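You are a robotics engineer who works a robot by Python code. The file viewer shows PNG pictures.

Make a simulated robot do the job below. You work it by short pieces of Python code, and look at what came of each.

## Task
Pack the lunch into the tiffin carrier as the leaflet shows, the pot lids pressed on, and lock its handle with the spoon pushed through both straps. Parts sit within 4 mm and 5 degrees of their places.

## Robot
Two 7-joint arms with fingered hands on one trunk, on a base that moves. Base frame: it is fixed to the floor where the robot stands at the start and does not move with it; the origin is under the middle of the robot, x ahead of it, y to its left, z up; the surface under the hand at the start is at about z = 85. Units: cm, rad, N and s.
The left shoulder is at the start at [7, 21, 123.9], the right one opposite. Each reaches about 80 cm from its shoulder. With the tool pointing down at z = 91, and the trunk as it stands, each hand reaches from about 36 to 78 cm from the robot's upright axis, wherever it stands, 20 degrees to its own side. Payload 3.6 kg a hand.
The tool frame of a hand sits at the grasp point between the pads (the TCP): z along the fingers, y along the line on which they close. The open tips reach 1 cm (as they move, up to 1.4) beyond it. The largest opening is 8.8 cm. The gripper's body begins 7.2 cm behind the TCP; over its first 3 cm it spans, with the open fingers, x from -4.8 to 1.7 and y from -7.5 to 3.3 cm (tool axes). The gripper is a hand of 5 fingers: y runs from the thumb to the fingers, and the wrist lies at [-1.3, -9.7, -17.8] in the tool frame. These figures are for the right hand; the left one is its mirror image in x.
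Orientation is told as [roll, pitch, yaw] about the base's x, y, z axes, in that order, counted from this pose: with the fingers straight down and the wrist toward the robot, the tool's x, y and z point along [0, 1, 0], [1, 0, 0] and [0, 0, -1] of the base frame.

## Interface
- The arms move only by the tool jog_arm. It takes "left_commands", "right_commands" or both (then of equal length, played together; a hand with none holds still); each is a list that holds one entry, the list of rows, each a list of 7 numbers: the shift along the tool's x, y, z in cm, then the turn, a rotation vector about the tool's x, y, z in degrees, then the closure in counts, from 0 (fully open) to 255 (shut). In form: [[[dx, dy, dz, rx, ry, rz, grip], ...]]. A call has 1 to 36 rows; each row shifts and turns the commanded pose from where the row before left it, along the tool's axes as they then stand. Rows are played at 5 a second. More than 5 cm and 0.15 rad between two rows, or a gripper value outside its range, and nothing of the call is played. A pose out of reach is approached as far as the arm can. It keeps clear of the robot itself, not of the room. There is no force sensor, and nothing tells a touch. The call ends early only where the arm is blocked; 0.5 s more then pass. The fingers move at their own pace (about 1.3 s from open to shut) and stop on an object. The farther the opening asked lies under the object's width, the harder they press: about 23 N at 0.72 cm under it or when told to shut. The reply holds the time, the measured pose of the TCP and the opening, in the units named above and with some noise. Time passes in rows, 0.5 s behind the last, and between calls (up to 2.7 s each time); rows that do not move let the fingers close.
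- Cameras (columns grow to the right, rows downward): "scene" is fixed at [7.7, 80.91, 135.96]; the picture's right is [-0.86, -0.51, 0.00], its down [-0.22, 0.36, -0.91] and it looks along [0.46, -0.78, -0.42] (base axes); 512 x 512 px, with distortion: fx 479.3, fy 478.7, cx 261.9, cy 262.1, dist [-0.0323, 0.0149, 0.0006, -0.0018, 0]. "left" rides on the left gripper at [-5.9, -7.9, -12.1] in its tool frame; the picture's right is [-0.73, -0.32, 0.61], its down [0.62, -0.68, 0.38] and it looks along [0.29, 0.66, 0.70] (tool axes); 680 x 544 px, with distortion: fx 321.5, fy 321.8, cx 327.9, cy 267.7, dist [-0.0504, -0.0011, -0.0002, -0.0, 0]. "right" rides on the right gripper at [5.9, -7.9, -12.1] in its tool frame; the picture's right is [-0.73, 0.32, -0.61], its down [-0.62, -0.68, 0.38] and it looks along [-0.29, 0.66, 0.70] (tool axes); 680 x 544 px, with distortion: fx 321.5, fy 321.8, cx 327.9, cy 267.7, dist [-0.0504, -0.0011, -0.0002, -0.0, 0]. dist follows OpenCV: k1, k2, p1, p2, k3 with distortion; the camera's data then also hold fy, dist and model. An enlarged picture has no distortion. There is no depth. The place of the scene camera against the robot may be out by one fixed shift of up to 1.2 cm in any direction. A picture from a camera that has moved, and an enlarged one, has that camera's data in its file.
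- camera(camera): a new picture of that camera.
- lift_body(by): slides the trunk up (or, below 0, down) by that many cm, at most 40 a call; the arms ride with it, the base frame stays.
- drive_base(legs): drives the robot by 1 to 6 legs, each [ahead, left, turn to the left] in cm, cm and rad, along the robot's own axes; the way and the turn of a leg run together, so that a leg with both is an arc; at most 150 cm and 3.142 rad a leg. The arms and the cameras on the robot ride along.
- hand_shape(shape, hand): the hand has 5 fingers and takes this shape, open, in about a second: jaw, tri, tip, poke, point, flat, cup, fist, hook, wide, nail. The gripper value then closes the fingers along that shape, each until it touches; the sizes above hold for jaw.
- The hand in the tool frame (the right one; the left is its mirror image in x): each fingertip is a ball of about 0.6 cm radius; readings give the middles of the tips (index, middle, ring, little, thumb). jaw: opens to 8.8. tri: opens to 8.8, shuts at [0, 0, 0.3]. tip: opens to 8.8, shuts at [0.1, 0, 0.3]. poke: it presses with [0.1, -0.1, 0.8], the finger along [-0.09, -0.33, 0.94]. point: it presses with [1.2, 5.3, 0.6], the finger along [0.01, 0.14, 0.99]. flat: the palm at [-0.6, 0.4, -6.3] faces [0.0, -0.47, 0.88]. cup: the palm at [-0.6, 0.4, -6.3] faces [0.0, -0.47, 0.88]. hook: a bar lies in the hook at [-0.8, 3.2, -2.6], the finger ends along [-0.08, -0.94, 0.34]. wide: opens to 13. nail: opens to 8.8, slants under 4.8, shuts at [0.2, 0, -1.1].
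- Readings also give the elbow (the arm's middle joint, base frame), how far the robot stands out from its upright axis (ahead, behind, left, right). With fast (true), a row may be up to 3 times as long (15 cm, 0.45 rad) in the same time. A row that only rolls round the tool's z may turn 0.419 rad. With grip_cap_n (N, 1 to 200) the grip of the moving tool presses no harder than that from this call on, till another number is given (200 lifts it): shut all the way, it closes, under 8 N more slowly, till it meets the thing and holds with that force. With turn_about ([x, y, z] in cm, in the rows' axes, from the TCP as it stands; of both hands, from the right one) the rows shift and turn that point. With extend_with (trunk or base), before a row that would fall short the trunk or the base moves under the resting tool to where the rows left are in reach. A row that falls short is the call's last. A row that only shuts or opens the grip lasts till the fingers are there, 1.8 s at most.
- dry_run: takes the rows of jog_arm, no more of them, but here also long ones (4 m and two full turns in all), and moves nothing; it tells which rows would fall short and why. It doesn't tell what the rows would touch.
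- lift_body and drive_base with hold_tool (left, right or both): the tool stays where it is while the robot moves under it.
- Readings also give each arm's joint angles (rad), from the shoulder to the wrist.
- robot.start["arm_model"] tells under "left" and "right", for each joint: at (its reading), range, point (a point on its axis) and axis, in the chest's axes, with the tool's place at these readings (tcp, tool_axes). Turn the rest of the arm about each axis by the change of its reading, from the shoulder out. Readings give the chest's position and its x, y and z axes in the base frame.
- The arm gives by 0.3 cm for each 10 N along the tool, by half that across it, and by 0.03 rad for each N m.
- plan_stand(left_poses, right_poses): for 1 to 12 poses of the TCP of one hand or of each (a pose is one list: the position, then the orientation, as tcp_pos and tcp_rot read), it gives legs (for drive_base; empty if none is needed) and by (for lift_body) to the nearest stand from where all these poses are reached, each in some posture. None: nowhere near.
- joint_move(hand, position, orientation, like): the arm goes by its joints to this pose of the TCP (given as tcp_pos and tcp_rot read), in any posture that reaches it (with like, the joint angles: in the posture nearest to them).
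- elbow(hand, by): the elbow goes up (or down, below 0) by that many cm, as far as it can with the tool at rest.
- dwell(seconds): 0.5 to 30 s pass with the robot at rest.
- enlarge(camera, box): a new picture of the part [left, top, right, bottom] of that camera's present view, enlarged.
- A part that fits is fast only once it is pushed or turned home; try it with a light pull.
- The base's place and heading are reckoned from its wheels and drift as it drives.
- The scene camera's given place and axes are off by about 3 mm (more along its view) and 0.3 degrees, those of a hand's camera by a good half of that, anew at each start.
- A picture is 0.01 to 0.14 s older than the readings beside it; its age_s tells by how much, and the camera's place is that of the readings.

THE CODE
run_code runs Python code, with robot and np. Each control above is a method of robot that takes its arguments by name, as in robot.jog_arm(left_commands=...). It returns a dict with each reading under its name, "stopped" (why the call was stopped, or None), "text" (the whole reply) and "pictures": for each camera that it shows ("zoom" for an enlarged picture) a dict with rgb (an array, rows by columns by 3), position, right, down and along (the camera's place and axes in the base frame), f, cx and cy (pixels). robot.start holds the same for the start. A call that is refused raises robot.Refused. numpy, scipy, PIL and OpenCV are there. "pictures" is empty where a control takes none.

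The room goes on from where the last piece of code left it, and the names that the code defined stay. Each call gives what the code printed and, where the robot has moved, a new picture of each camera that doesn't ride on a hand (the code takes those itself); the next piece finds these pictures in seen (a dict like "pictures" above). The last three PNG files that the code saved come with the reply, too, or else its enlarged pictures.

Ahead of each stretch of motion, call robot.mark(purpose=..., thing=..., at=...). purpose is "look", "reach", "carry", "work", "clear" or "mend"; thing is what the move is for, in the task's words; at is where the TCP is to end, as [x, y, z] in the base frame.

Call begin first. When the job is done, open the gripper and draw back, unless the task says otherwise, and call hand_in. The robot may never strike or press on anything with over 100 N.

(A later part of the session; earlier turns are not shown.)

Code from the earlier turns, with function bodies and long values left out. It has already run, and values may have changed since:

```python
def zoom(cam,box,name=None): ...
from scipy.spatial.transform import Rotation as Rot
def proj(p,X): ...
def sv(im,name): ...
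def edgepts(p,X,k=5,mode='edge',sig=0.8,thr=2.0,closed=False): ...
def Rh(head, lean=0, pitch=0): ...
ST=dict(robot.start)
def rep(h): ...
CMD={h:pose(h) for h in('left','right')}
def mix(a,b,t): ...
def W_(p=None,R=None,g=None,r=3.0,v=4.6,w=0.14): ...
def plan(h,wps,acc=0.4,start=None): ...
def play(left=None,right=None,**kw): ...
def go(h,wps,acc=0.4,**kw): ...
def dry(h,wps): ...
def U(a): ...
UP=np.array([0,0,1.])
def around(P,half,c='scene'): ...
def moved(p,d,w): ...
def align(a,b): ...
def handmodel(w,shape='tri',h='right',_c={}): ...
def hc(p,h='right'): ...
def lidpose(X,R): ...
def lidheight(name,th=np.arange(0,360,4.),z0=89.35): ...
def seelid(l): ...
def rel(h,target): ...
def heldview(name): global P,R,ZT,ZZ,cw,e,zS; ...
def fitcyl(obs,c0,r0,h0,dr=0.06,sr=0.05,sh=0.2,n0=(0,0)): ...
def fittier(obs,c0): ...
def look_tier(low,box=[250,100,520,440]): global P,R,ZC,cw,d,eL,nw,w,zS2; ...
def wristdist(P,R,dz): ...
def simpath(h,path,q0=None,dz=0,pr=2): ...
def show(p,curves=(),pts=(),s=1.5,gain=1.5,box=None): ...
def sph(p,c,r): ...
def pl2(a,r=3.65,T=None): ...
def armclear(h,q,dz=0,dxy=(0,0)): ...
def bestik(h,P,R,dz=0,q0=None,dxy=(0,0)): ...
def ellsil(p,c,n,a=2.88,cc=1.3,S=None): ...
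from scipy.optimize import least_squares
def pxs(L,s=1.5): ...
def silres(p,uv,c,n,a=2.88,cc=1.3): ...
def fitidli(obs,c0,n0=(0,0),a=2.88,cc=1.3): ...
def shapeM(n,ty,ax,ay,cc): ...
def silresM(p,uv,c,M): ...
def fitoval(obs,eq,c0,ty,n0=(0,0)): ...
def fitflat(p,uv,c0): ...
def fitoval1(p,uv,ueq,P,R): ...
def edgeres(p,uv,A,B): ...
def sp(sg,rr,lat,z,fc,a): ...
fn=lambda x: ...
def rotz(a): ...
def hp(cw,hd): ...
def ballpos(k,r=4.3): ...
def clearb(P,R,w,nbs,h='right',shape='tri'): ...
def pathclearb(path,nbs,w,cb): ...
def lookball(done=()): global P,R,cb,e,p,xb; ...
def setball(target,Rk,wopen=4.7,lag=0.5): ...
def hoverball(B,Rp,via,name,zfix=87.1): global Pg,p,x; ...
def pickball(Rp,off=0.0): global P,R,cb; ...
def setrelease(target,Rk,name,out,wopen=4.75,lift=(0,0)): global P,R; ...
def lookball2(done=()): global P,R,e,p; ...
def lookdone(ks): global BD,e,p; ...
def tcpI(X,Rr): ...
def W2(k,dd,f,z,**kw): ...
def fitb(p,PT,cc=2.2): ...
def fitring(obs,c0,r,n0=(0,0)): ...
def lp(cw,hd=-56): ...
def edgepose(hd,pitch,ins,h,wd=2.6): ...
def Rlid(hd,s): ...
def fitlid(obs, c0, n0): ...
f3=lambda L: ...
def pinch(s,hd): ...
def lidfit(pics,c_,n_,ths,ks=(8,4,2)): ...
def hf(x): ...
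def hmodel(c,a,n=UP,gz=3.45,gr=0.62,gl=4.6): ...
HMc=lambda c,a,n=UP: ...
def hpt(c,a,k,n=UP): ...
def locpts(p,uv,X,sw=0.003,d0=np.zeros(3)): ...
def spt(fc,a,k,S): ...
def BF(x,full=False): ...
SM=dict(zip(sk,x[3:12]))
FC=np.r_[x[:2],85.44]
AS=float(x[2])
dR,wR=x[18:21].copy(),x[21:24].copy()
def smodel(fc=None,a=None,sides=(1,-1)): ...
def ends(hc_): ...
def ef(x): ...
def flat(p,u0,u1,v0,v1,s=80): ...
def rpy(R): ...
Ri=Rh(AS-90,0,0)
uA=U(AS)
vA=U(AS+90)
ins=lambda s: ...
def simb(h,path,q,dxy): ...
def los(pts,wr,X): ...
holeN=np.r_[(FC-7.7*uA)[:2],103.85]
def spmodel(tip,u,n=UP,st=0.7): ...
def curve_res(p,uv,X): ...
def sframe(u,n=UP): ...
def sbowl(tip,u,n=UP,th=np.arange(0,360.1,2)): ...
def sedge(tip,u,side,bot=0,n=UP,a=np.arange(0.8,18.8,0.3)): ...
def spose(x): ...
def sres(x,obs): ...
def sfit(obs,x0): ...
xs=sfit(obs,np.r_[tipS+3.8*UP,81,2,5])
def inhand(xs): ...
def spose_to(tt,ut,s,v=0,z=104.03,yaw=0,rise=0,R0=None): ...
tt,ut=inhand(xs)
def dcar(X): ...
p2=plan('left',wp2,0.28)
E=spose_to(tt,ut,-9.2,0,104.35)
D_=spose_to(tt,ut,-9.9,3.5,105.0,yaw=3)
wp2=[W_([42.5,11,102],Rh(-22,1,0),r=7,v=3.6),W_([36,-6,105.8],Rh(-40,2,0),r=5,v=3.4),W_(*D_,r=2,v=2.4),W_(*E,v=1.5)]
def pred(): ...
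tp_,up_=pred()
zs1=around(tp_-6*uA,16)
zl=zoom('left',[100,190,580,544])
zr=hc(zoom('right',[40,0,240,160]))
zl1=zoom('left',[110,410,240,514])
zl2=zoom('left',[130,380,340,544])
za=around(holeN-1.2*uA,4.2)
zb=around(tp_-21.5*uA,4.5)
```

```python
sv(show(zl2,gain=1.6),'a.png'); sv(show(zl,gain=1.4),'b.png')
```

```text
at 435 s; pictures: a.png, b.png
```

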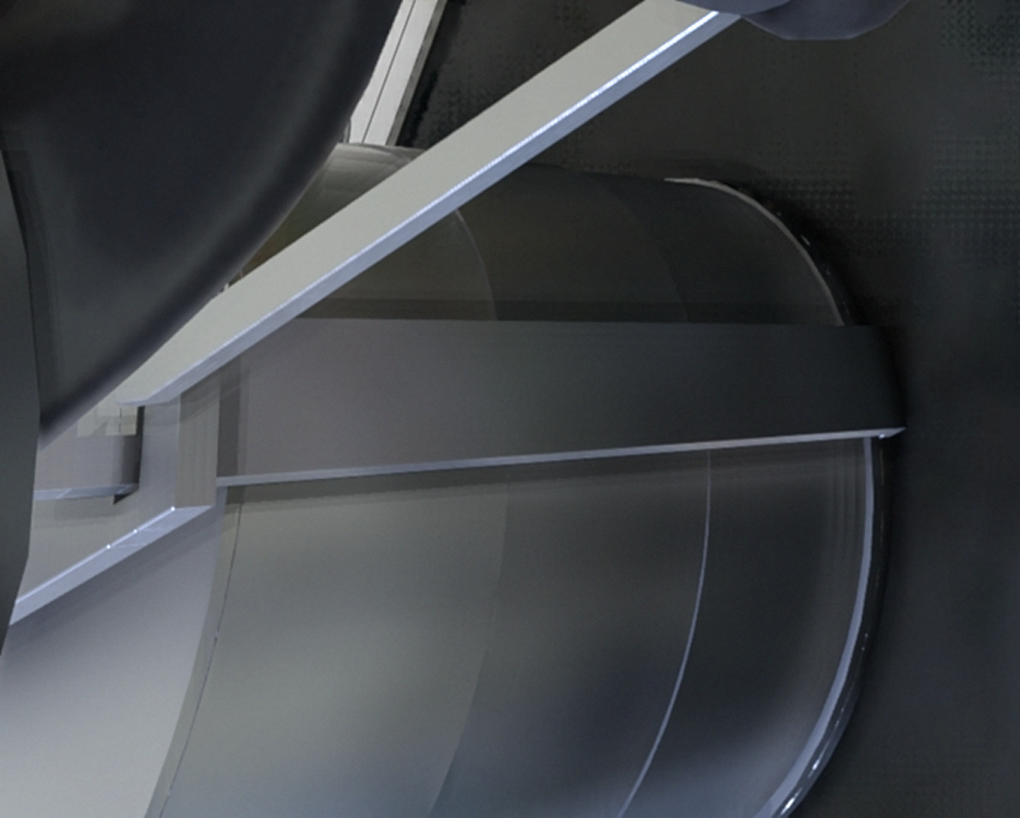

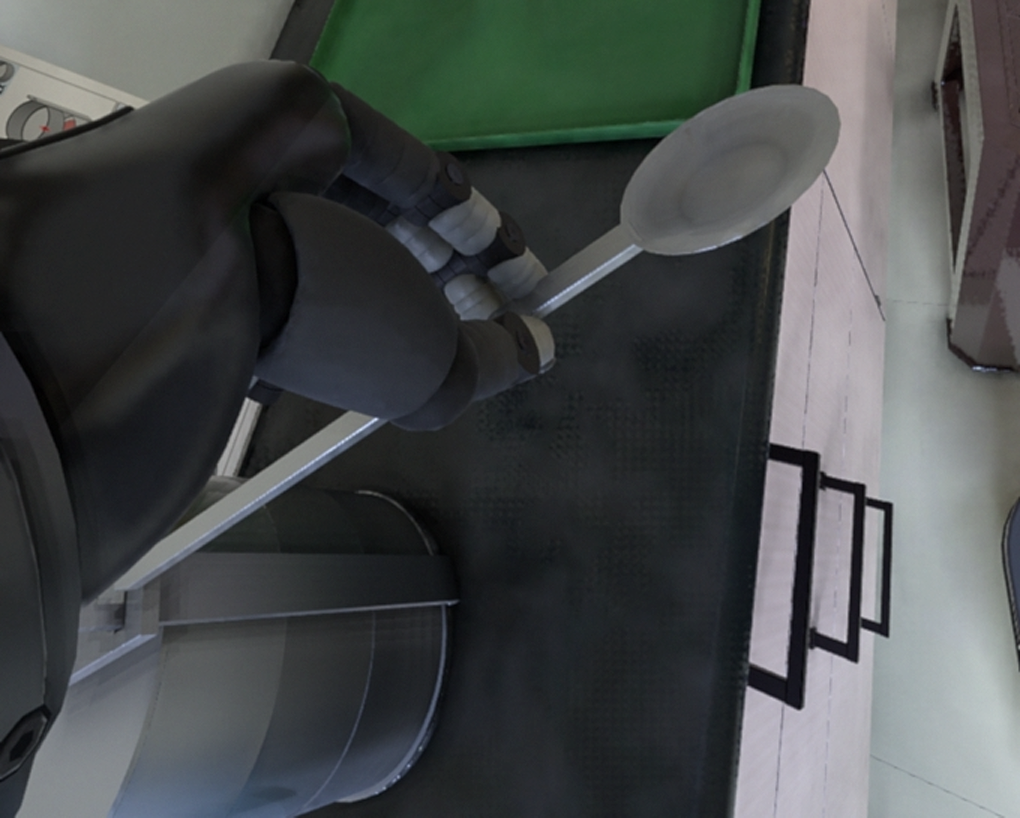

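```python
def fp(s,v,z): return np.r_[(FC+uA*s+vA*v)[:2],z]
ro,ri,hw,hh,z0_,z1_=[SM[k] for k in('ro','ri','hw','hh','z0','z1')]
def hp(k,hx): return hpt(fp(hx[0],hx[1],103.37+hx[2]),AS,k)
def line(a,b): return a+np.linspace(0,1,30)[:,None]*(b-a)
def joint(camobs,spobs,xs0,cams,hx0=(-0.06,0,0),sh=0.05):
    # camobs: (group,pic,kind,uv,data); spobs: (group,pic,kind,uv,...)
    gs=list(cams); 
    def F(x):
        C={g:(x[9+6*i:12+6*i],x[12+6*i:15+6*i]) for i,g in enumerate(gs)}; mv={}
        def M(g,p):
            if g=='s': return p
            if id(p) not in mv: mv[id(p)]=moved(p,*C[g])
            return mv[id(p)]
        o=[]
        for g,p,kind,uv,D in camobs:
            q=M(g,p); sc=max(1,p['f']/1500)
            if kind=='pt': o+=list((proj(q,np.array(D))-uv).ravel()/sc)
            elif kind=='h': o+=list((proj(q,np.array([hp(k,x[6:9]) for k in D]))-uv).ravel()/sc)
            else: o+=list(curve_res(q,uv,D)/sc)
        o+=list(sres(x[:6],[(M(ob[0],ob[1]),)+tuple(ob[2:]) for ob in spobs])) if spobs else list(x[:6]-xs0)
        for g in gs: o+=list((C[g][0]-cams[g][0])/0.5)+list((C[g][1]-cams[g][1])/0.005)
        return np.r_[o,(x[6:9]-hx0)/sh]
    f_=least_squares(F,np.r_[xs0,hx0,np.concatenate([np.r_[cams[g][0],cams[g][1]] for g in gs])],loss='soft_l1'); x=f_.x
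    C={g:(x[9+6*i:12+6*i],x[12+6*i:15+6*i]) for i,g in enumerate(gs)}
    J=f_.jac; cov=np.linalg.inv(J.T@J+1e-9*np.eye(len(x)))
    q=x[:3]-np.r_[FC[:2],0]; print('tip s %.2f v %.2f ztop %.2f | yaw %.2f rise %.2f roll %.1f | sd'%(q@uA,q@vA,x[2],x[3]-AS,x[4],x[5]),np.sqrt(np.diag(cov))[:6],'handle',x[6:9],'rms %.2f max %.1f'%(np.sqrt(np.mean(f_.fun**2)),abs(f_.fun).max()))
    for g in gs: print(g,C[g][0],np.degrees(C[g][1]))
    return x[:6],C,x[6:9]
camobs=[('l',zl1,'pt',pxs([(261,460),(352,457),(250,541),(232,555)]),[fp(-ro,hh,z1_),fp(-ro,hh,z0_),fp(-ro,hw,z1_),fp(-ri,hw,z1_)]),
('l',zl1,'h',pxs([(410,571),(472,568),(351,606),(309,630),(357,541),(318,565)]),[('L',-1,'W',1),('L',-1,'W',1,1),('So',-1,'W',1),('Si',-1,'W',1),('So',-1,'Sw',1),('Si',-1,'Sw',1)]),
('l',zl1,'c',pxs([(480,523),(1015,485)]),line(fp(-ro,hw,85),fp(-ro,hw,105))),('l',zl1,'c',pxs([(600,277),(1015,281)]),line(fp(-ro,-hw,85),fp(-ro,-hw,105))),
('l',zl2,'c',pxs([(220,478),(890,429)]),line(fp(-ro,hw,85),fp(-ro,hw,105))),('l',zl2,'c',pxs([(300,318),(870,326)]),line(fp(-ro,-hw,85),fp(-ro,-hw,105))),('l',zl2,'pt',pxs([(905,427)]),[fp(-ro,hw,84.95)]),
('s',za,'h',pxs([(473,509),(519,636),(415,639),(341,639)],2),[('L',-1,'W',-1),('L',-1,'W',1),('So',-1,'W',1),('Si',-1,'W',1)])]
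spobs=[('s',za,'pt',pxs([(634,420),(634,463),(629,411)],2),[(0,.13,0),(0,.13,-.37),(0,-.13,0)]),('s',za,'e',pxs([(1020,406)],2),-1,0),('s',za,'e',pxs([(1020,429)],2),1,0),('s',za,'e',pxs([(1020,470)],2),1,1),
('s',zb,'bowl',pxs([(282,478),(330,455),(420,446),(540,445),(680,454),(800,474),(861,503),(820,521),(700,533),(560,535),(430,523),(330,504)],2)),('s',zb,'e',pxs([(100,479)],2),-1,0),('s',zb,'e',pxs([(100,498)],2),1,0),('s',zb,'e',pxs([(100,540)],2),1,1),
('l',zl1,'pt',pxs([(368,400)]),[(-.72,.35,0)]),('l',zl1,'e',pxs([(550,277),(750,141),(950,3)]),1,0),('l',zl1,'e',pxs([(520,211),(700,88),(826,0)]),-1,0),('l',zl1,'e',pxs([(480,353),(700,205),(1000,4)]),1,1),
('l',zl,'bowl',pxs([(621,210),(635,170),(680,125),(735,95),(785,85),(825,95),(840,122),(828,162),(790,207),(735,241),(680,255),(645,251)])),('l',zl,'pt',pxs([(621,223)]),[(-18.87,-.35,0)])]
xs,C,hx=joint(camobs,spobs,np.r_[tp_-0.6*uA+0.3*UP,AS,0,3],{'l':(np.zeros(3),np.zeros(3))})
tip,u_,n_=spose(xs); sv(show(moved(zl1,*C['l']),spmodel(tip,u_,n_)+[smodel(sides=(-1,))],gain=1.6),'a.png'); sv(show(za,spmodel(tip,u_,n_)+[smodel(sides=(-1,))],s=2),'b.png')
```

```text
tip s -9.73 v 0.58 ztop 104.95 | yaw 2.23 rise 0.97 roll 3.5 | sd [0.03 0.02 0.02 0.24 0.12 0.64] handle [-0.08  0.02  0.05] rms 0.70 max 2.9
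l [-0.37 -0.21 -0.2 ] [ 0.01 -0.23  0.22]
at 435 s; pictures: a.png, b.png
```

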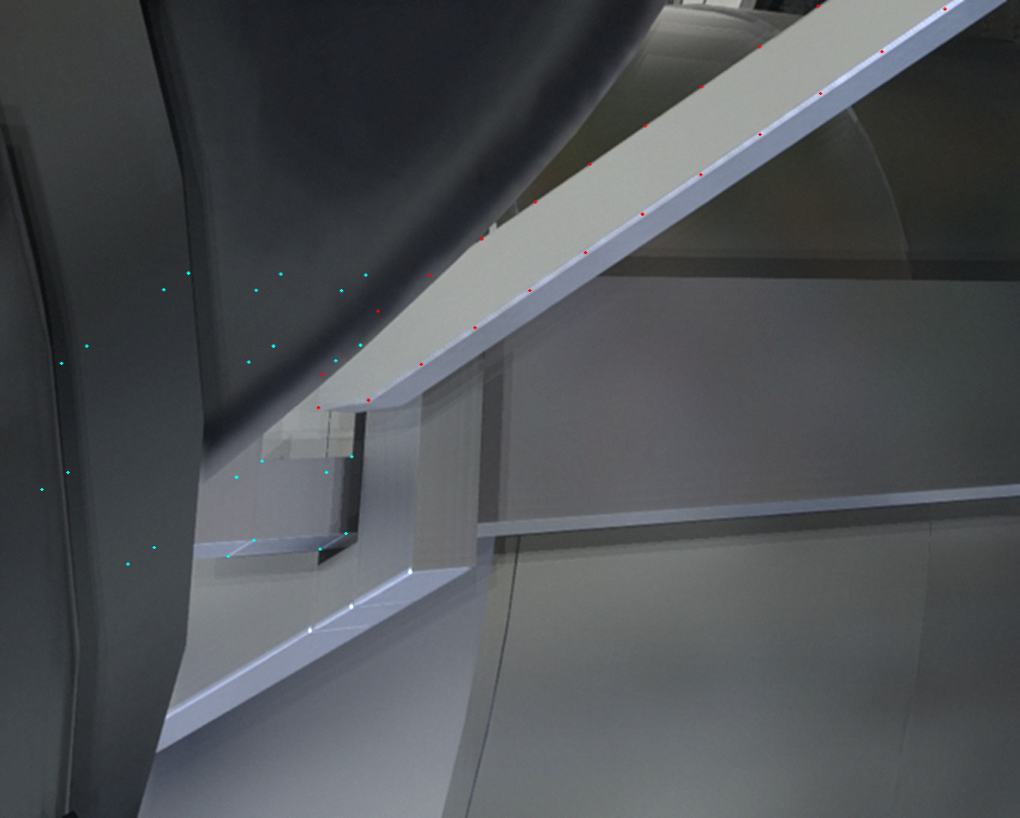

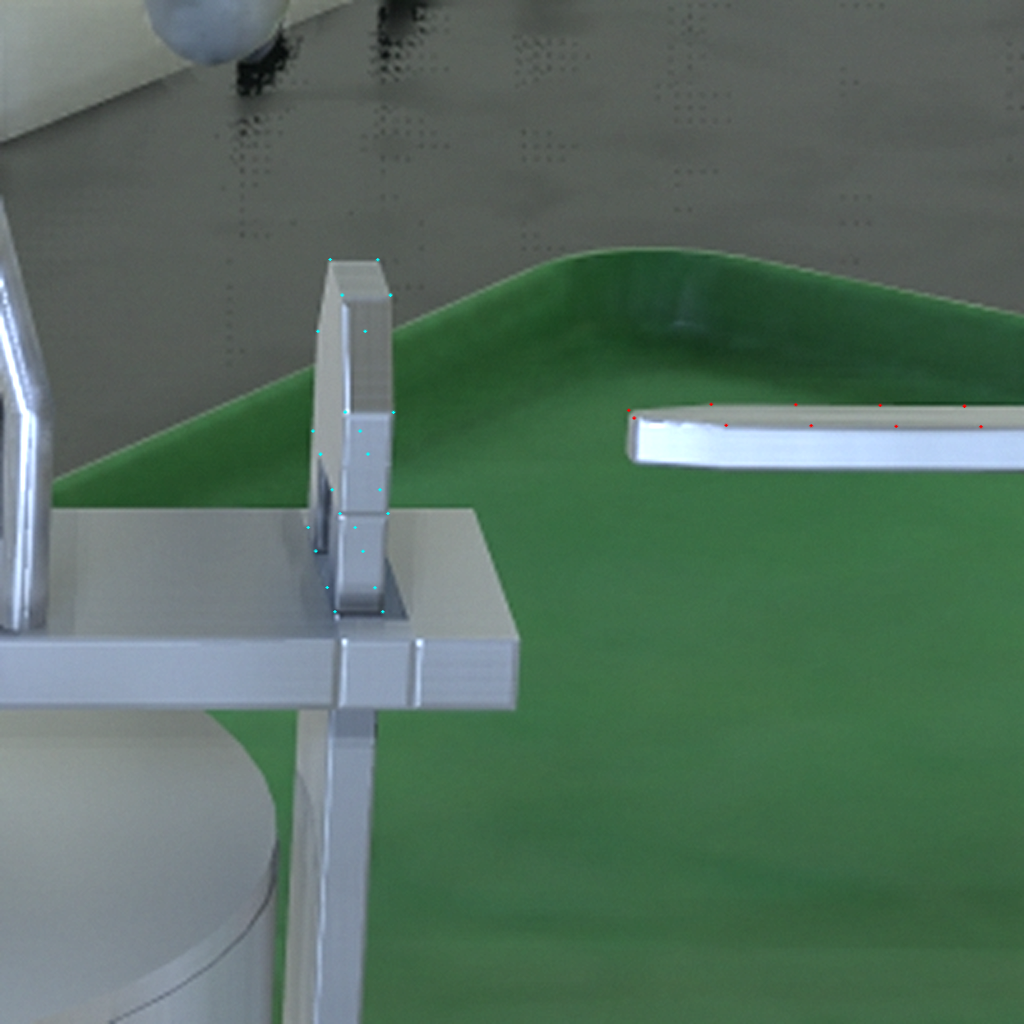

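```python
tt,ut=inhand(xs); E=spose_to(tt,ut,-8.25,0,104.06,R0=CMD['left'][1]); print(E[0]-CMD['left'][0])
go('left',[W_(*E,v=0.6,w=0.02)],acc=0.2); print(ST['left_fingertips'])
tp_,up_=pred()
zl1=zoom('left',[110,410,240,514]); zl2=zoom('left',[130,380,340,544]); zl=zoom('left',[100,190,580,544])
za=around(holeN-1.2*uA,4.2); zb=around(tp_-21.5*uA,4.5); zr=hc(zoom('right',[70,0,210,112]))
sv(show(zl1,gain=1.6),'a.png'); sv(show(za,spmodel(tp_,up_),s=2),'b.png'); sv(show(zr,gain=1.0),'c.png')
```

```text
[ 1.26  0.75 -0.64]
left 4 rows; meas [ 33.6  -14.71 104.33] err [-0.01 -0.08 -0.05] rot err [ 0.24 -0.05  0.07] w 0.25 t 436.4
[[-0.73, 0.55, 0.34], [0.63, 0.6, 0.32], [2.13, -0.34, -5.46], [3.05, -0.5, -5.99], [0.0, -0.81, 0.25]]
at 436 s; pictures: scene, a.png, b.png, c.png
```

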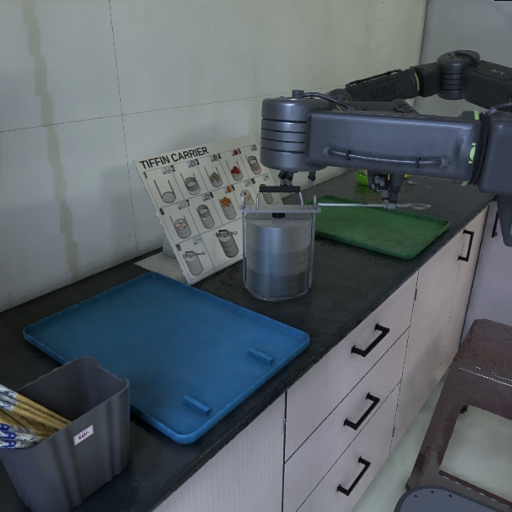

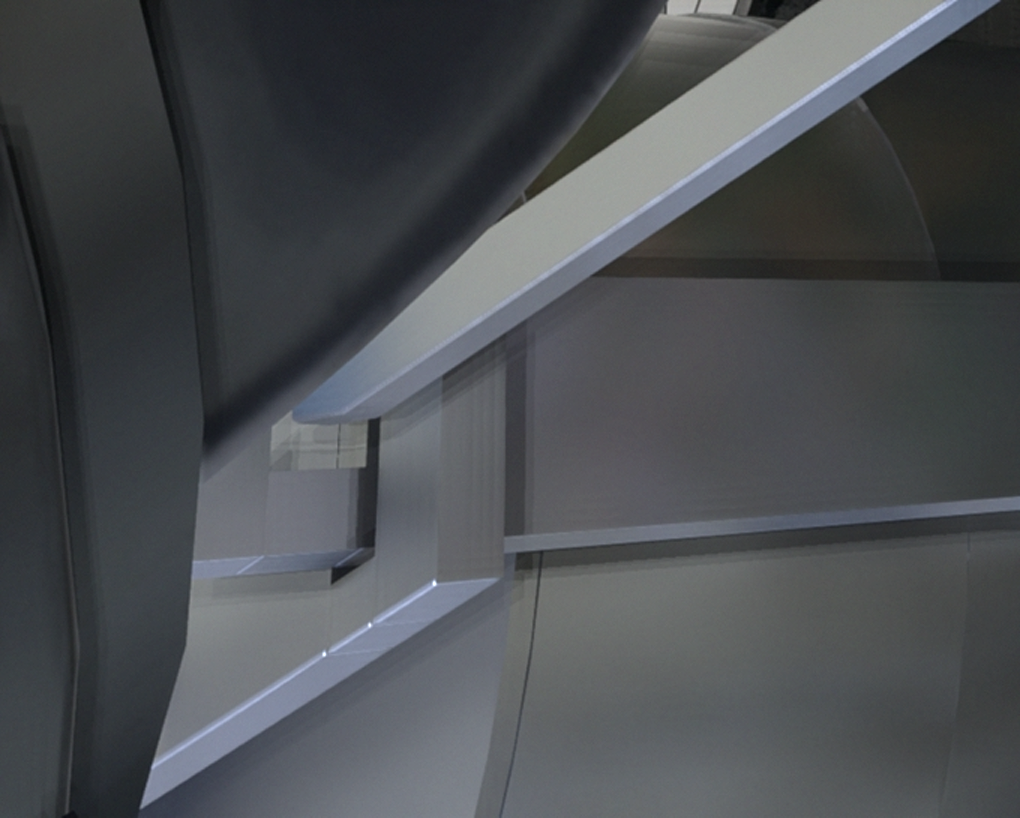

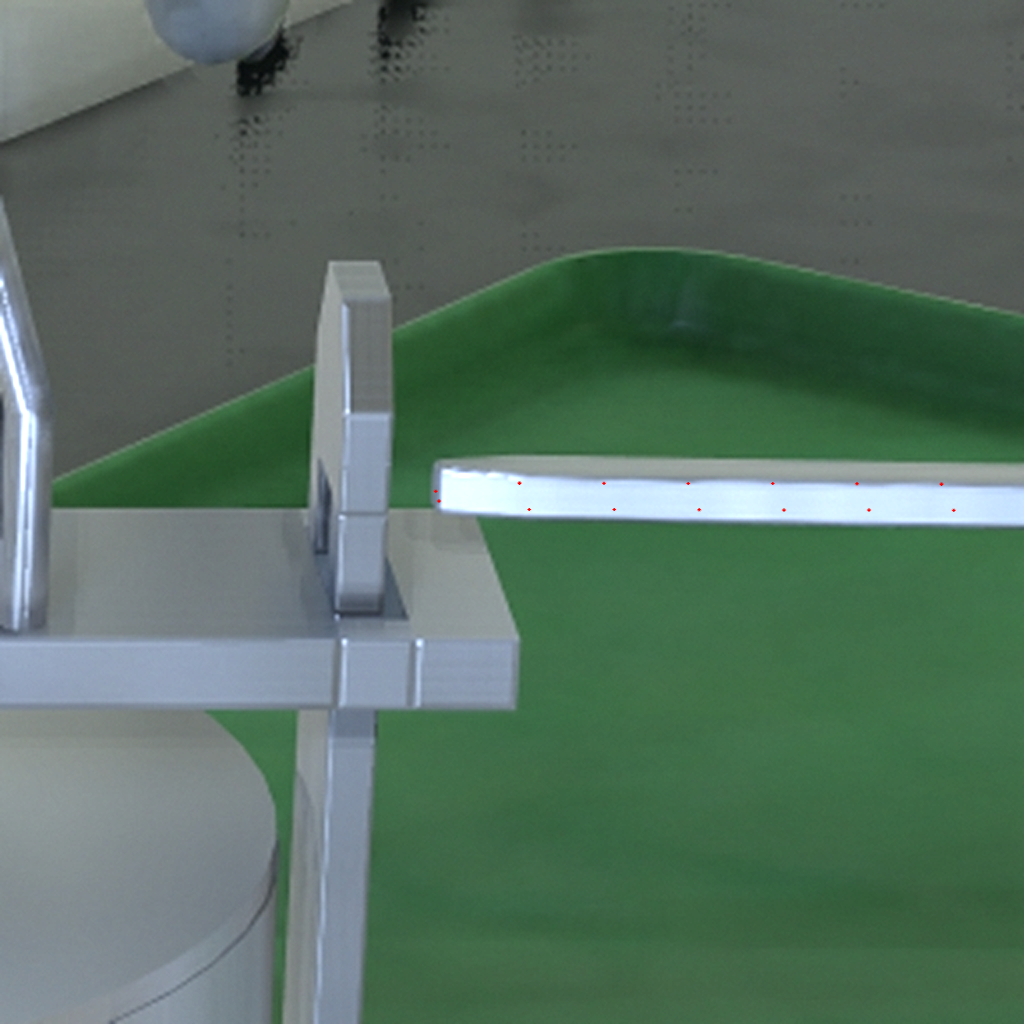

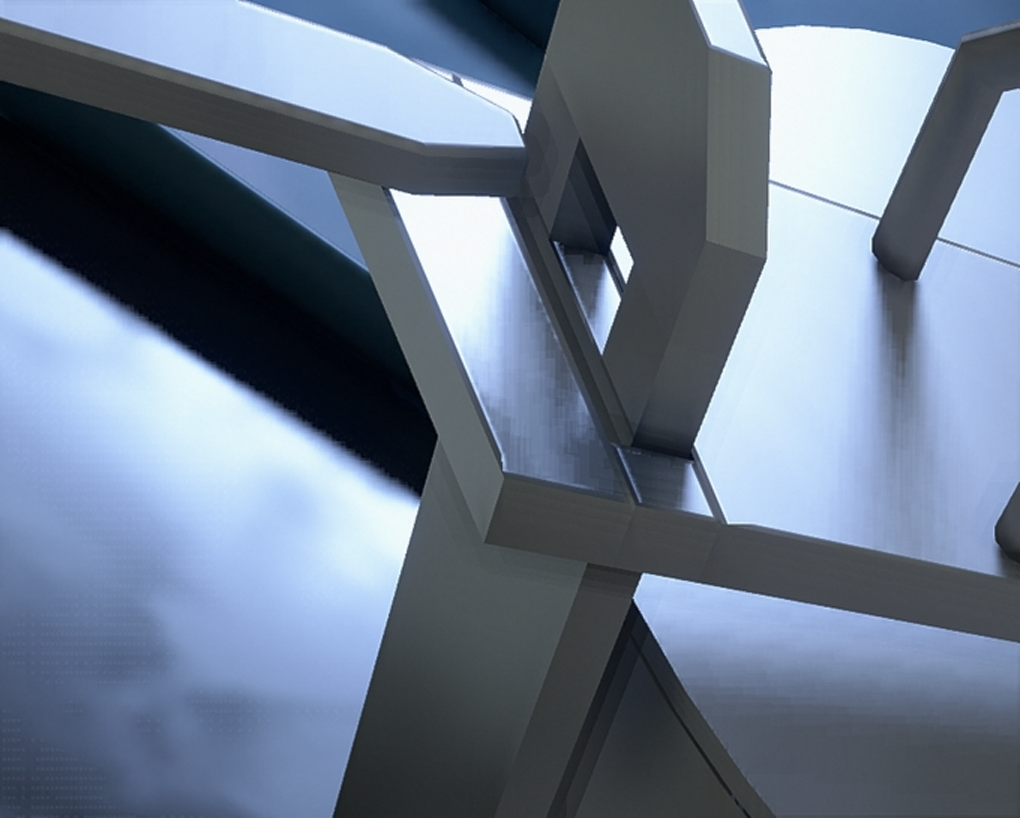

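```python
def autobowl(p,xs,k=6,th=np.arange(30,331,10)):
    t,u,n=spose(xs); return edgepts(p,sbowl(t,u,n,th),k)
RFIX=[('pt',pxs([(710,43),(771,69),(706,240),(765,260),(581,137),(634,263),(602,355),(552,240)]),[fp(-ro,-SM['tw'],SM['zt']),fp(-ri,-SM['tw'],SM['zt']),fp(-ro,-hw,SM['zs']),fp(-ri,-hw,SM['zs']),fp(-ro,hh,z1_),fp(-ro,-hh,z1_),fp(-ro,-hh,z0_),fp(-ro,hh,z0_)]),
('h',pxs([(503,470),(485,543)]),[('L',-1,'W',-1),('L',-1,'W',-1,1)]),('c',pxs([(436,440),(334,816)]),line(fp(-ro,hw,85),fp(-ro,hw,105))),('c',pxs([(586,565),(493,816)]),line(fp(-ro,-hw,85),fp(-ro,-hw,105)))]
camobs=[('l',zl1,'pt',pxs([(270,470),(366,467),(263,556),(241,572)]),[fp(-ro,hh,z1_),fp(-ro,hh,z0_),fp(-ro,hw,z1_),fp(-ri,hw,z1_)]),
('l',zl1,'h',pxs([(434,582),(499,577),(370,625),(324,654),(375,546),(331,584)]),[('L',-1,'W',1),('L',-1,'W',1,1),('So',-1,'W',1),('Si',-1,'W',1),('So',-1,'Sw',1),('Si',-1,'Sw',1)]),
('l',zl1,'c',pxs([(507,537),(1015,497)]),line(fp(-ro,hw,85),fp(-ro,hw,105))),('l',zl1,'c',pxs([(600,277),(1015,282)]),line(fp(-ro,-hw,85),fp(-ro,-hw,105))),
('s',za,'h',pxs([(473,509),(519,636),(415,639),(341,639)],2),[('L',-1,'W',-1),('L',-1,'W',1),('So',-1,'W',1),('Si',-1,'W',1)])]+[('r',zr)+o for o in RFIX]
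spobs=[('s',za,'pt',pxs([(439,470),(439,511),(434,462)],2),[(0,.13,0),(0,.13,-.37),(0,-.13,0)]),('s',za,'e',pxs([(1020,463)],2),-1,0),('s',za,'e',pxs([(1020,483)],2),1,0),('s',za,'e',pxs([(1020,525)],2),1,1),
('l',zl1,'pt',pxs([(293,415),(343,410)]),[(0,.13,0),(-.72,.35,0)]),('l',zl1,'e',pxs([(550,274),(750,135),(945,2)]),1,0),('l',zl1,'e',pxs([(525,201),(700,84),(820,0)]),-1,0),('l',zl1,'e',pxs([(480,351),(700,203),(997,2)]),1,1),
('r',zr,'pt',pxs([(525,147),(514,118),(513,197),(421,144),(408,194),(387,46)]),[(0,-.13,0),(0,.13,0),(0,-.13,-.37),(-.72,-.35,0),(-.72,-.35,-.37),(-.72,.35,0)]),('r',zr,'e',pxs([(0,21)]),-1,0),('r',zr,'e',pxs([(0,80)]),-1,1),('r',zr,'e',pxs([(240,0)]),1,0)]
cams={'l':C['l'],'r':(dR,wR)}
xs,C,hx=joint(camobs,spobs,np.r_[tp_+0.25*UP,AS,1,3],cams)
for k in (8,4):
    xs,C,hx=joint(camobs,spobs+[('l',zl,'bowl',autobowl(moved(zl,*C['l']),xs,k)),('s',zb,'bowl',autobowl(zb,xs,k,np.r_[np.arange(120,331,10)]))],xs,cams)
tip,u_,n_=spose(xs); sv(show(moved(zl,*C['l']),spmodel(tip,u_,n_),gain=1.6),'a.png'); sv(show(zb,spmodel(tip,u_,n_),s=2),'b.png'); sv(show(moved(zr,*C['r']),spmodel(tip,u_,n_)+[smodel(sides=(-1,))],gain=1.0),'c.png')
```

```text
tip s -8.25 v 0.15 ztop 104.41 | yaw 0.30 rise 1.08 roll 2.5 | sd [0.01 0.01 0.01 0.26 0.28 1.13] handle [-0.09  0.03  0.06] rms 1.40 max 6.4
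l [-0.39 -0.09 -0.26] [-0.05 -0.42  0.31]
r [-0.09 -0.27 -0.08] [ 0.25 -0.11 -0.04]
tip s -8.24 v 0.15 ztop 104.41 | yaw 0.55 rise 1.22 roll 3.1 | sd [0.01 0.01 0.01 0.17 0.08 0.56] handle [-0.09  0.03  0.05] rms 1.35 max 6.8
l [-0.49 -0.11 -0.1 ] [-0.08 -0.21  0.3 ]
r [-0.05 -0.3  -0.12] [ 0.39 -0.12  0.11]
tip s -8.24 v 0.15 ztop 104.41 | yaw 0.54 rise 1.16 roll 3.6 | sd [0.01 0.01 0.01 0.18 0.08 0.53] handle [-0.09  0.03  0.05] rms 1.18 max 6.6
l [-0.49 -0.13 -0.1 ] [-0.07 -0.23  0.34]
r [-0.06 -0.31 -0.12] [ 0.4  -0.12  0.09]
at 436 s; pictures: a.png, b.png, c.png
```

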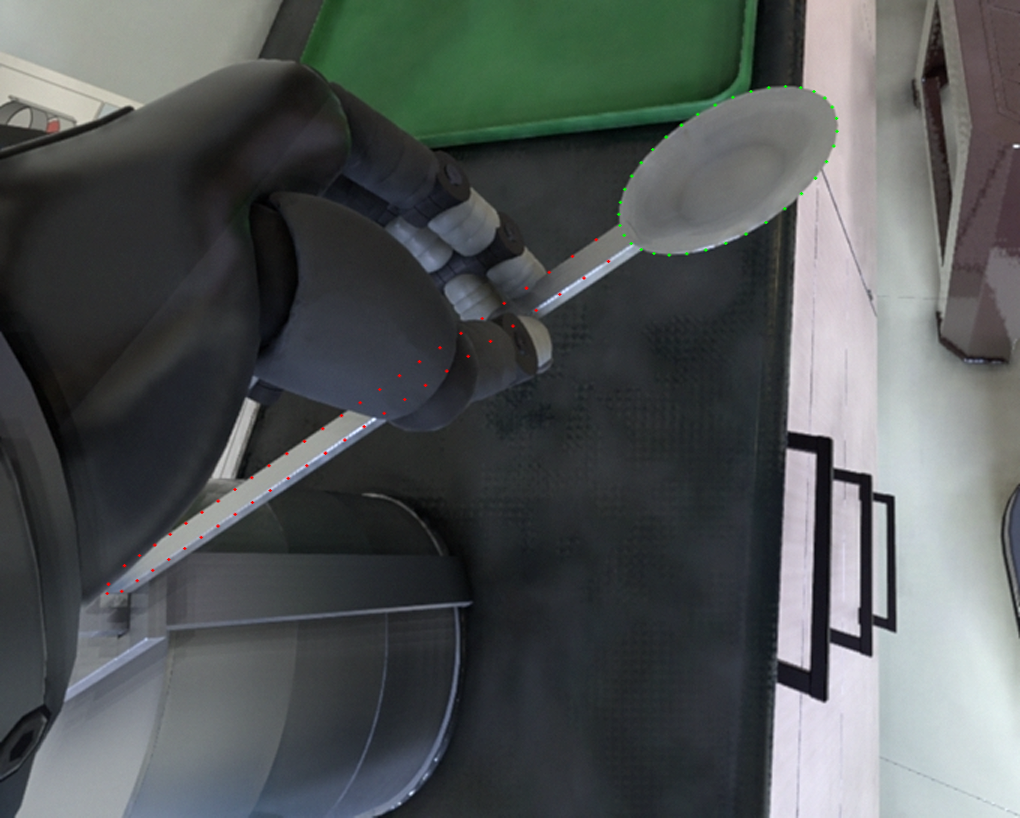

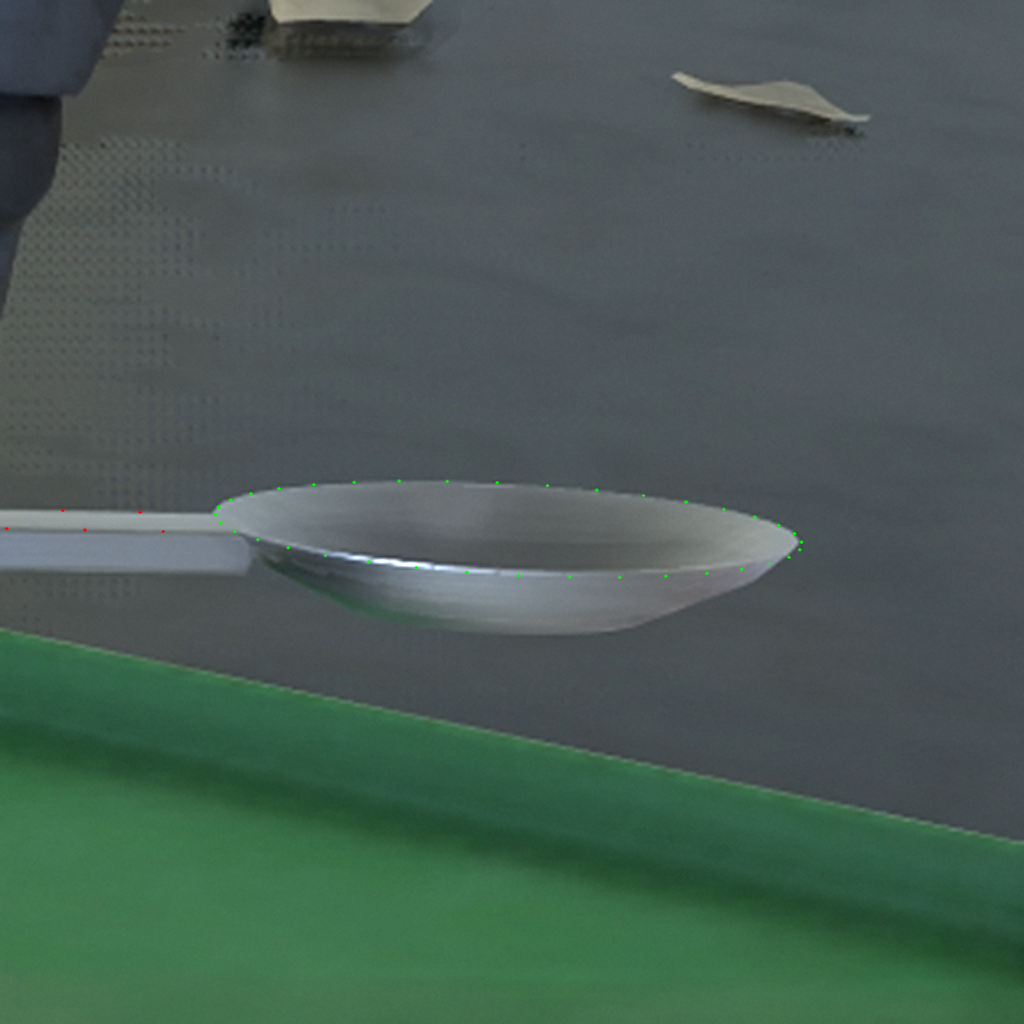

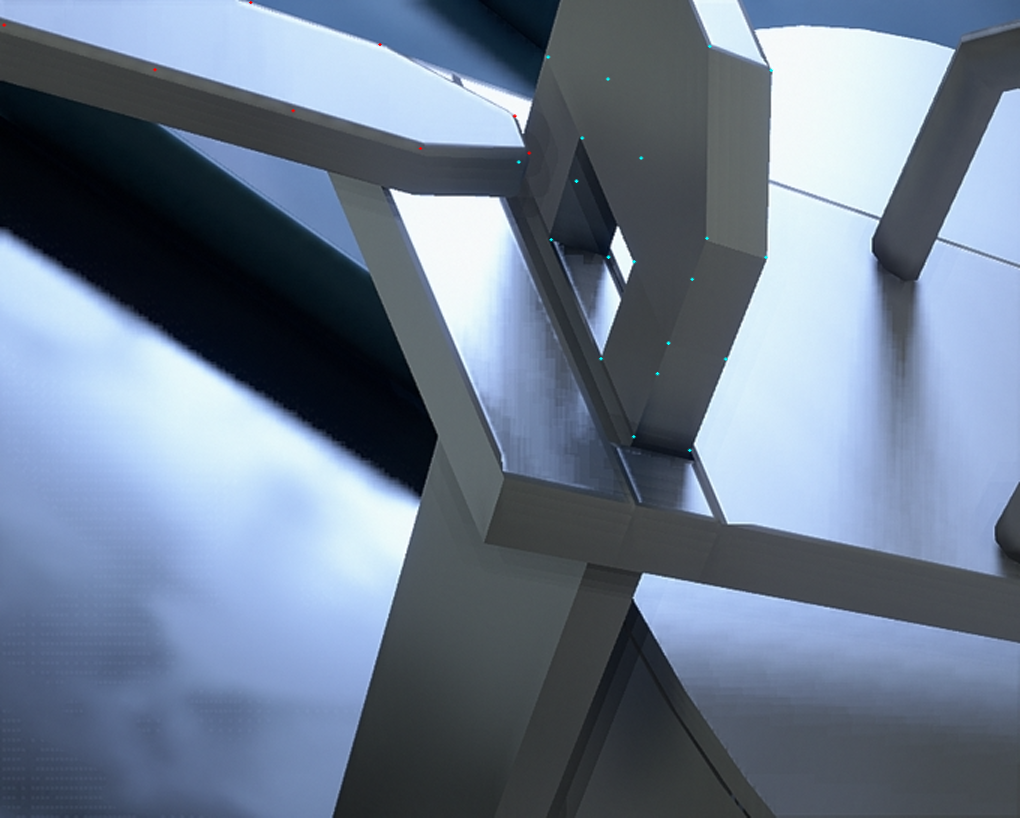

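```python
tt,ut=inhand(xs); E0=spose_to(tt,ut,-8.15,-0.02,103.9,R0=CMD['left'][1]); E=spose_to(tt,ut,-7.5,-0.02,103.9,R0=CMD['left'][1]); print(E[0]-CMD['left'][0])
play(left=[mix((*CMD['left'],255),(*E0,255),0.6),(*E0,255),mix((*E0,255),(*E,255),0.5),(*E,255)]); print(ST['left_fingertips'])
tp_,up_=pred()
zl1=zoom('left',[110,410,240,514]); zl=zoom('left',[100,190,580,544])
za=around(holeN-1.2*uA,4.2); zb=around(tp_-21.5*uA,4.5); zr=hc(zoom('right',[70,0,210,112]))
sv(show(zl1,gain=1.6),'a.png'); sv(show(za,spmodel(tp_,up_),s=2),'b.png'); sv(show(zr,gain=1.0),'c.png')
```

```text
[ 0.66  0.36 -0.2 ]
left 4 rows; meas [ 34.21 -14.29 103.92] err [-0.05 -0.02 -0.26] rot err [-0.24  0.31 -0.02] w 0.25 t 437.5
[[-0.73, 0.55, 0.34], [0.63, 0.6, 0.32], [2.13, -0.34, -5.46], [3.05, -0.5, -5.99], [0.0, -0.81, 0.25]]
at 438 s; pictures: scene, a.png, b.png, c.png
```

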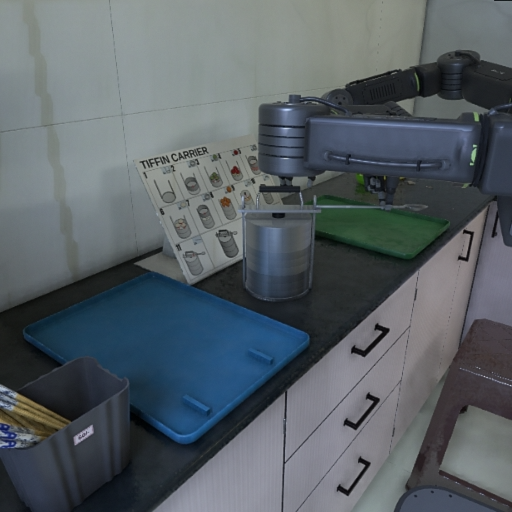

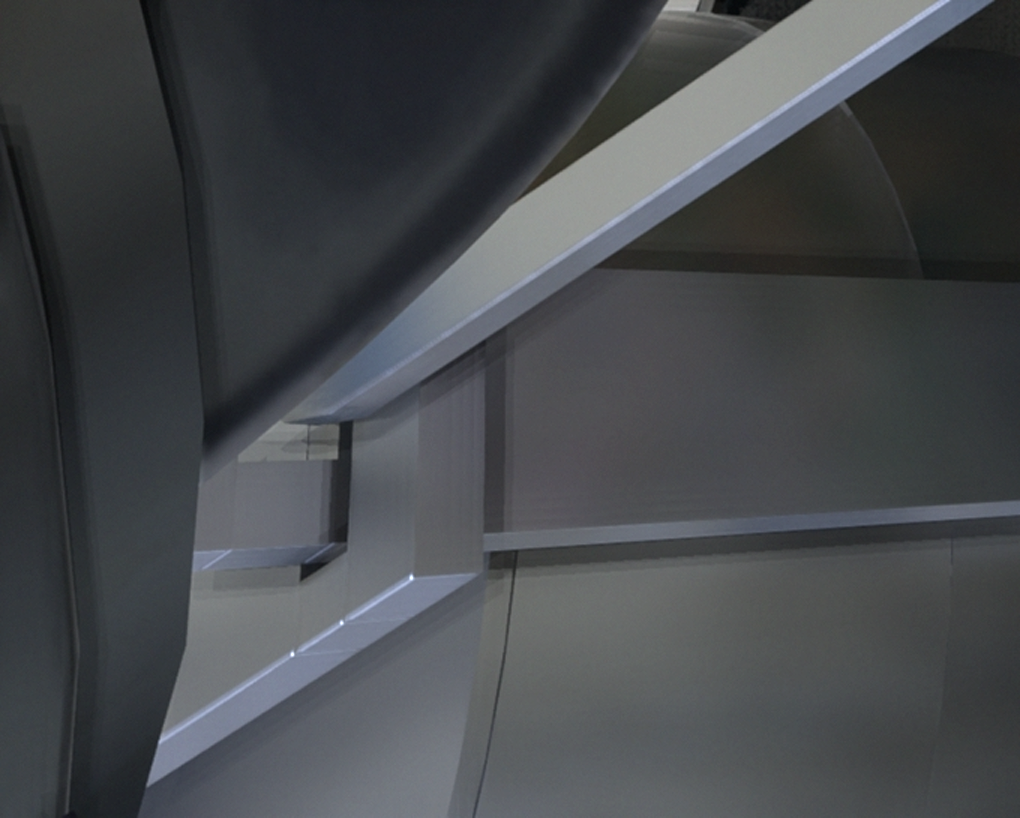

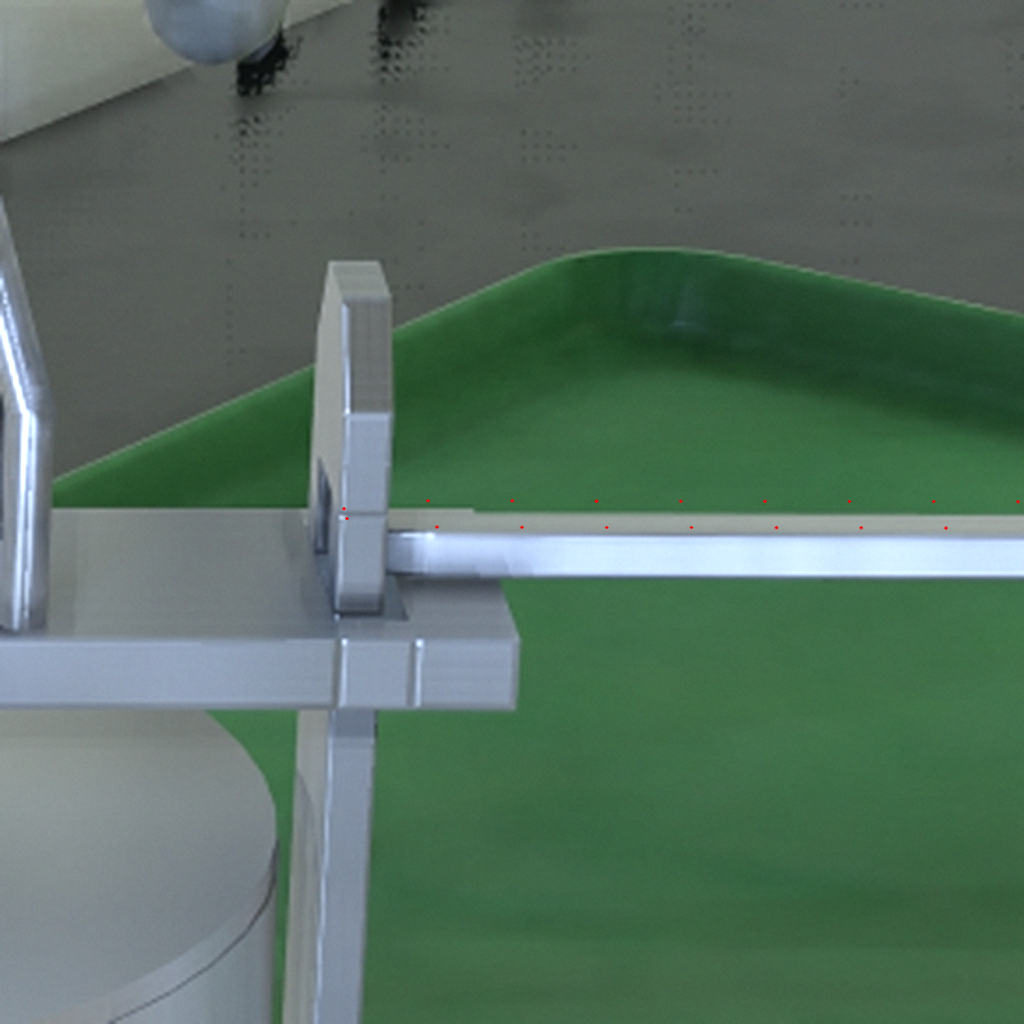

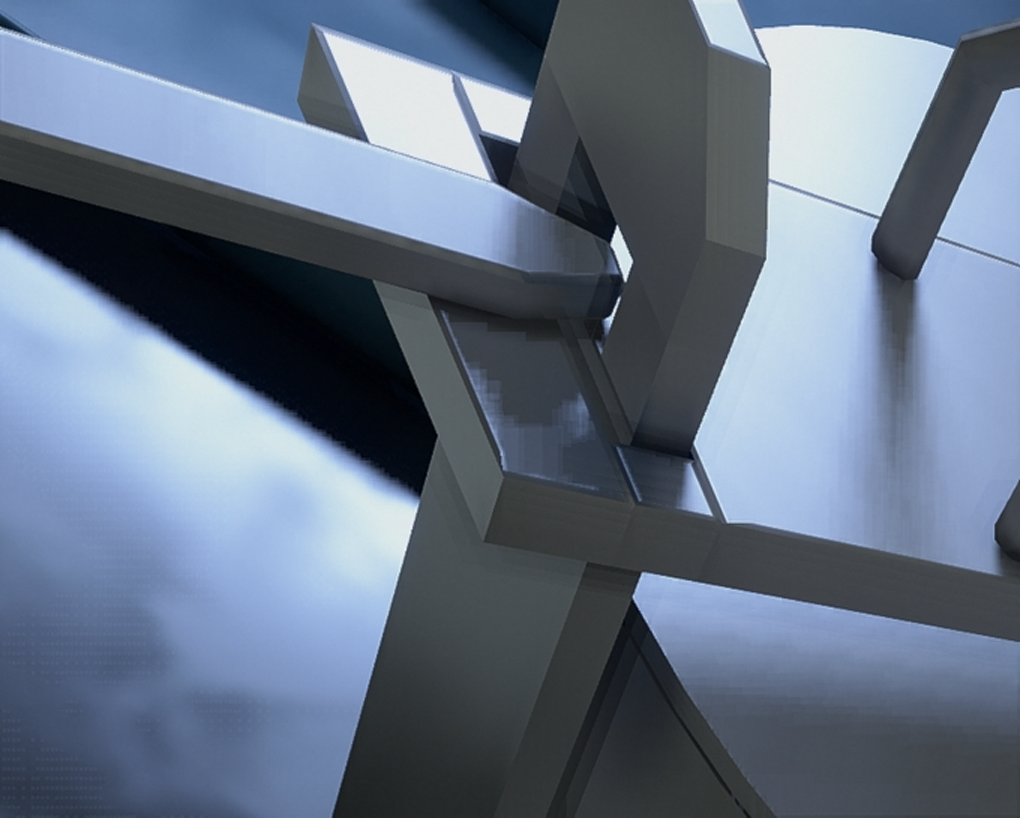

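```python
camobs=[('l',zl1,'pt',pxs([(238,462),(338,459),(230,550),(204,569)]),[fp(-ro,hh,z1_),fp(-ro,hh,z0_),fp(-ro,hw,z1_),fp(-ri,hw,z1_)]),
('l',zl1,'h',pxs([(412,577),(479,572),(342,623),(292,654),(347,542),(300,581)]),[('L',-1,'W',1),('L',-1,'W',1,1),('So',-1,'W',1),('Si',-1,'W',1),('So',-1,'Sw',1),('Si',-1,'Sw',1)]),
('l',zl1,'c',pxs([(487,534),(1015,501)]),line(fp(-ro,hw,85),fp(-ro,hw,105))),('l',zl1,'c',pxs([(600,267),(1015,282)]),line(fp(-ro,-hw,85),fp(-ro,-hw,105))),
('s',za,'h',pxs([(473,509),(519,636),(415,639),(341,639)],2),[('L',-1,'W',-1),('L',-1,'W',1),('So',-1,'W',1),('Si',-1,'W',1)])]+[('r',zr)+o for o in RFIX]
spobs=[('s',za,'e',pxs([(500,513),(1020,516)],2),-1,0),('s',za,'e',pxs([(500,534),(1020,537)],2),1,0),('s',za,'e',pxs([(520,576),(1020,578)],2),1,1),
('l',zl1,'e',pxs([(550,267),(750,128),(940,0)]),1,0),('l',zl1,'e',pxs([(525,195),(700,76),(810,0)]),-1,0),('l',zl1,'e',pxs([(480,344),(700,198),(993,0)]),1,1),
('r',zr,'pt',pxs([(622,277),(527,273),(495,181)]),[(0,-.13,0),(-.72,-.35,0),(-.72,.35,0)]),('r',zr,'e',pxs([(0,121)]),-1,0),('r',zr,'e',pxs([(0,180)]),-1,1),('r',zr,'e',pxs([(0,27),(300,121)]),1,0)]
cams={'l':C['l'],'r':C['r']}
xs,C,hx=joint(camobs,spobs,np.r_[tp_-0.1*UP,AS,0,3],cams)
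for k in (8,4):
    xs,C,hx=joint(camobs,spobs+[('l',zl,'bowl',autobowl(moved(zl,*C['l']),xs,k)),('s',zb,'bowl',autobowl(zb,xs,k,np.r_[np.arange(120,331,10)]))],xs,cams)
```

```text
tip s -7.53 v 0.00 ztop 103.83 | yaw 0.17 rise 0.13 roll 1.7 | sd [0.01 0.01 0.01 0.25 0.27 1.12] handle [-0.09  0.02  0.05] rms 1.22 max 5.7
l [-0.18 -0.22 -0.38] [-0.   -0.37  0.38]
r [-0.04 -0.27 -0.15] [ 0.38 -0.12  0.17]
tip s -7.53 v -0.01 ztop 103.84 | yaw 0.09 rise 0.21 roll 2.8 | sd [0.01 0.01 0.01 0.16 0.08 0.57] handle [-0.09  0.02  0.05] rms 1.19 max 6.0
l [-0.34 -0.25 -0.2 ] [ 0.   -0.19  0.36]
r [-0.06 -0.31 -0.13] [ 0.4  -0.12  0.12]
tip s -7.54 v -0.01 ztop 103.84 | yaw 0.11 rise 0.20 roll 3.2 | sd [0.01 0.01 0.01 0.16 0.08 0.52] handle [-0.09  0.02  0.05] rms 1.05 max 6.0
l [-0.33 -0.26 -0.19] [-0.   -0.17  0.39]
r [-0.06 -0.32 -0.12] [ 0.41 -0.12  0.1 ]
at 438 s; pictures: none, as the robot has not moved
```

```python
robot.mark(purpose='work',thing='spoon through the straps',at=[float(x) for x in spose_to(tt,ut,5.3)[0]])
tt,ut=inhand(xs); R0=CMD['left'][1]
go('left',[W_(*spose_to(tt,ut,-6.8,0,104.03,R0=R0),v=0.5,r=0.3),W_(*spose_to(tt,ut,-0.5,0,104.05,R0=R0),v=1.1)],acc=0.2); print(ST['left_fingertips'])
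tp_,up_=pred()
zl=zoom('left',[100,190,580,544]); zs1=around(holeN+0.5*uA,12); zr=hc(zoom('right',[70,0,410,272]))
sv(show(zl,gain=1.5),'a.png'); sv(show(zs1,spmodel(tp_,up_)+[smodel()],s=2),'b.png'); sv(show(moved(zr,*C['r']),spmodel(tp_,up_)+[smodel()],gain=1.1),'c.png')
```

```text
left 8 rows; meas [ 40.3  -10.72 104.35] err [ 0.02 -0.1  -0.09] rot err [-0.03  0.07  0.09] w 0.25 t 439.8
[[-0.73, 0.55, 0.34], [0.63, 0.6, 0.32], [2.13, -0.34, -5.46], [3.05, -0.5, -5.99], [0.0, -0.81, 0.25]]
at 440 s; pictures: scene, a.png, b.png, c.png
```

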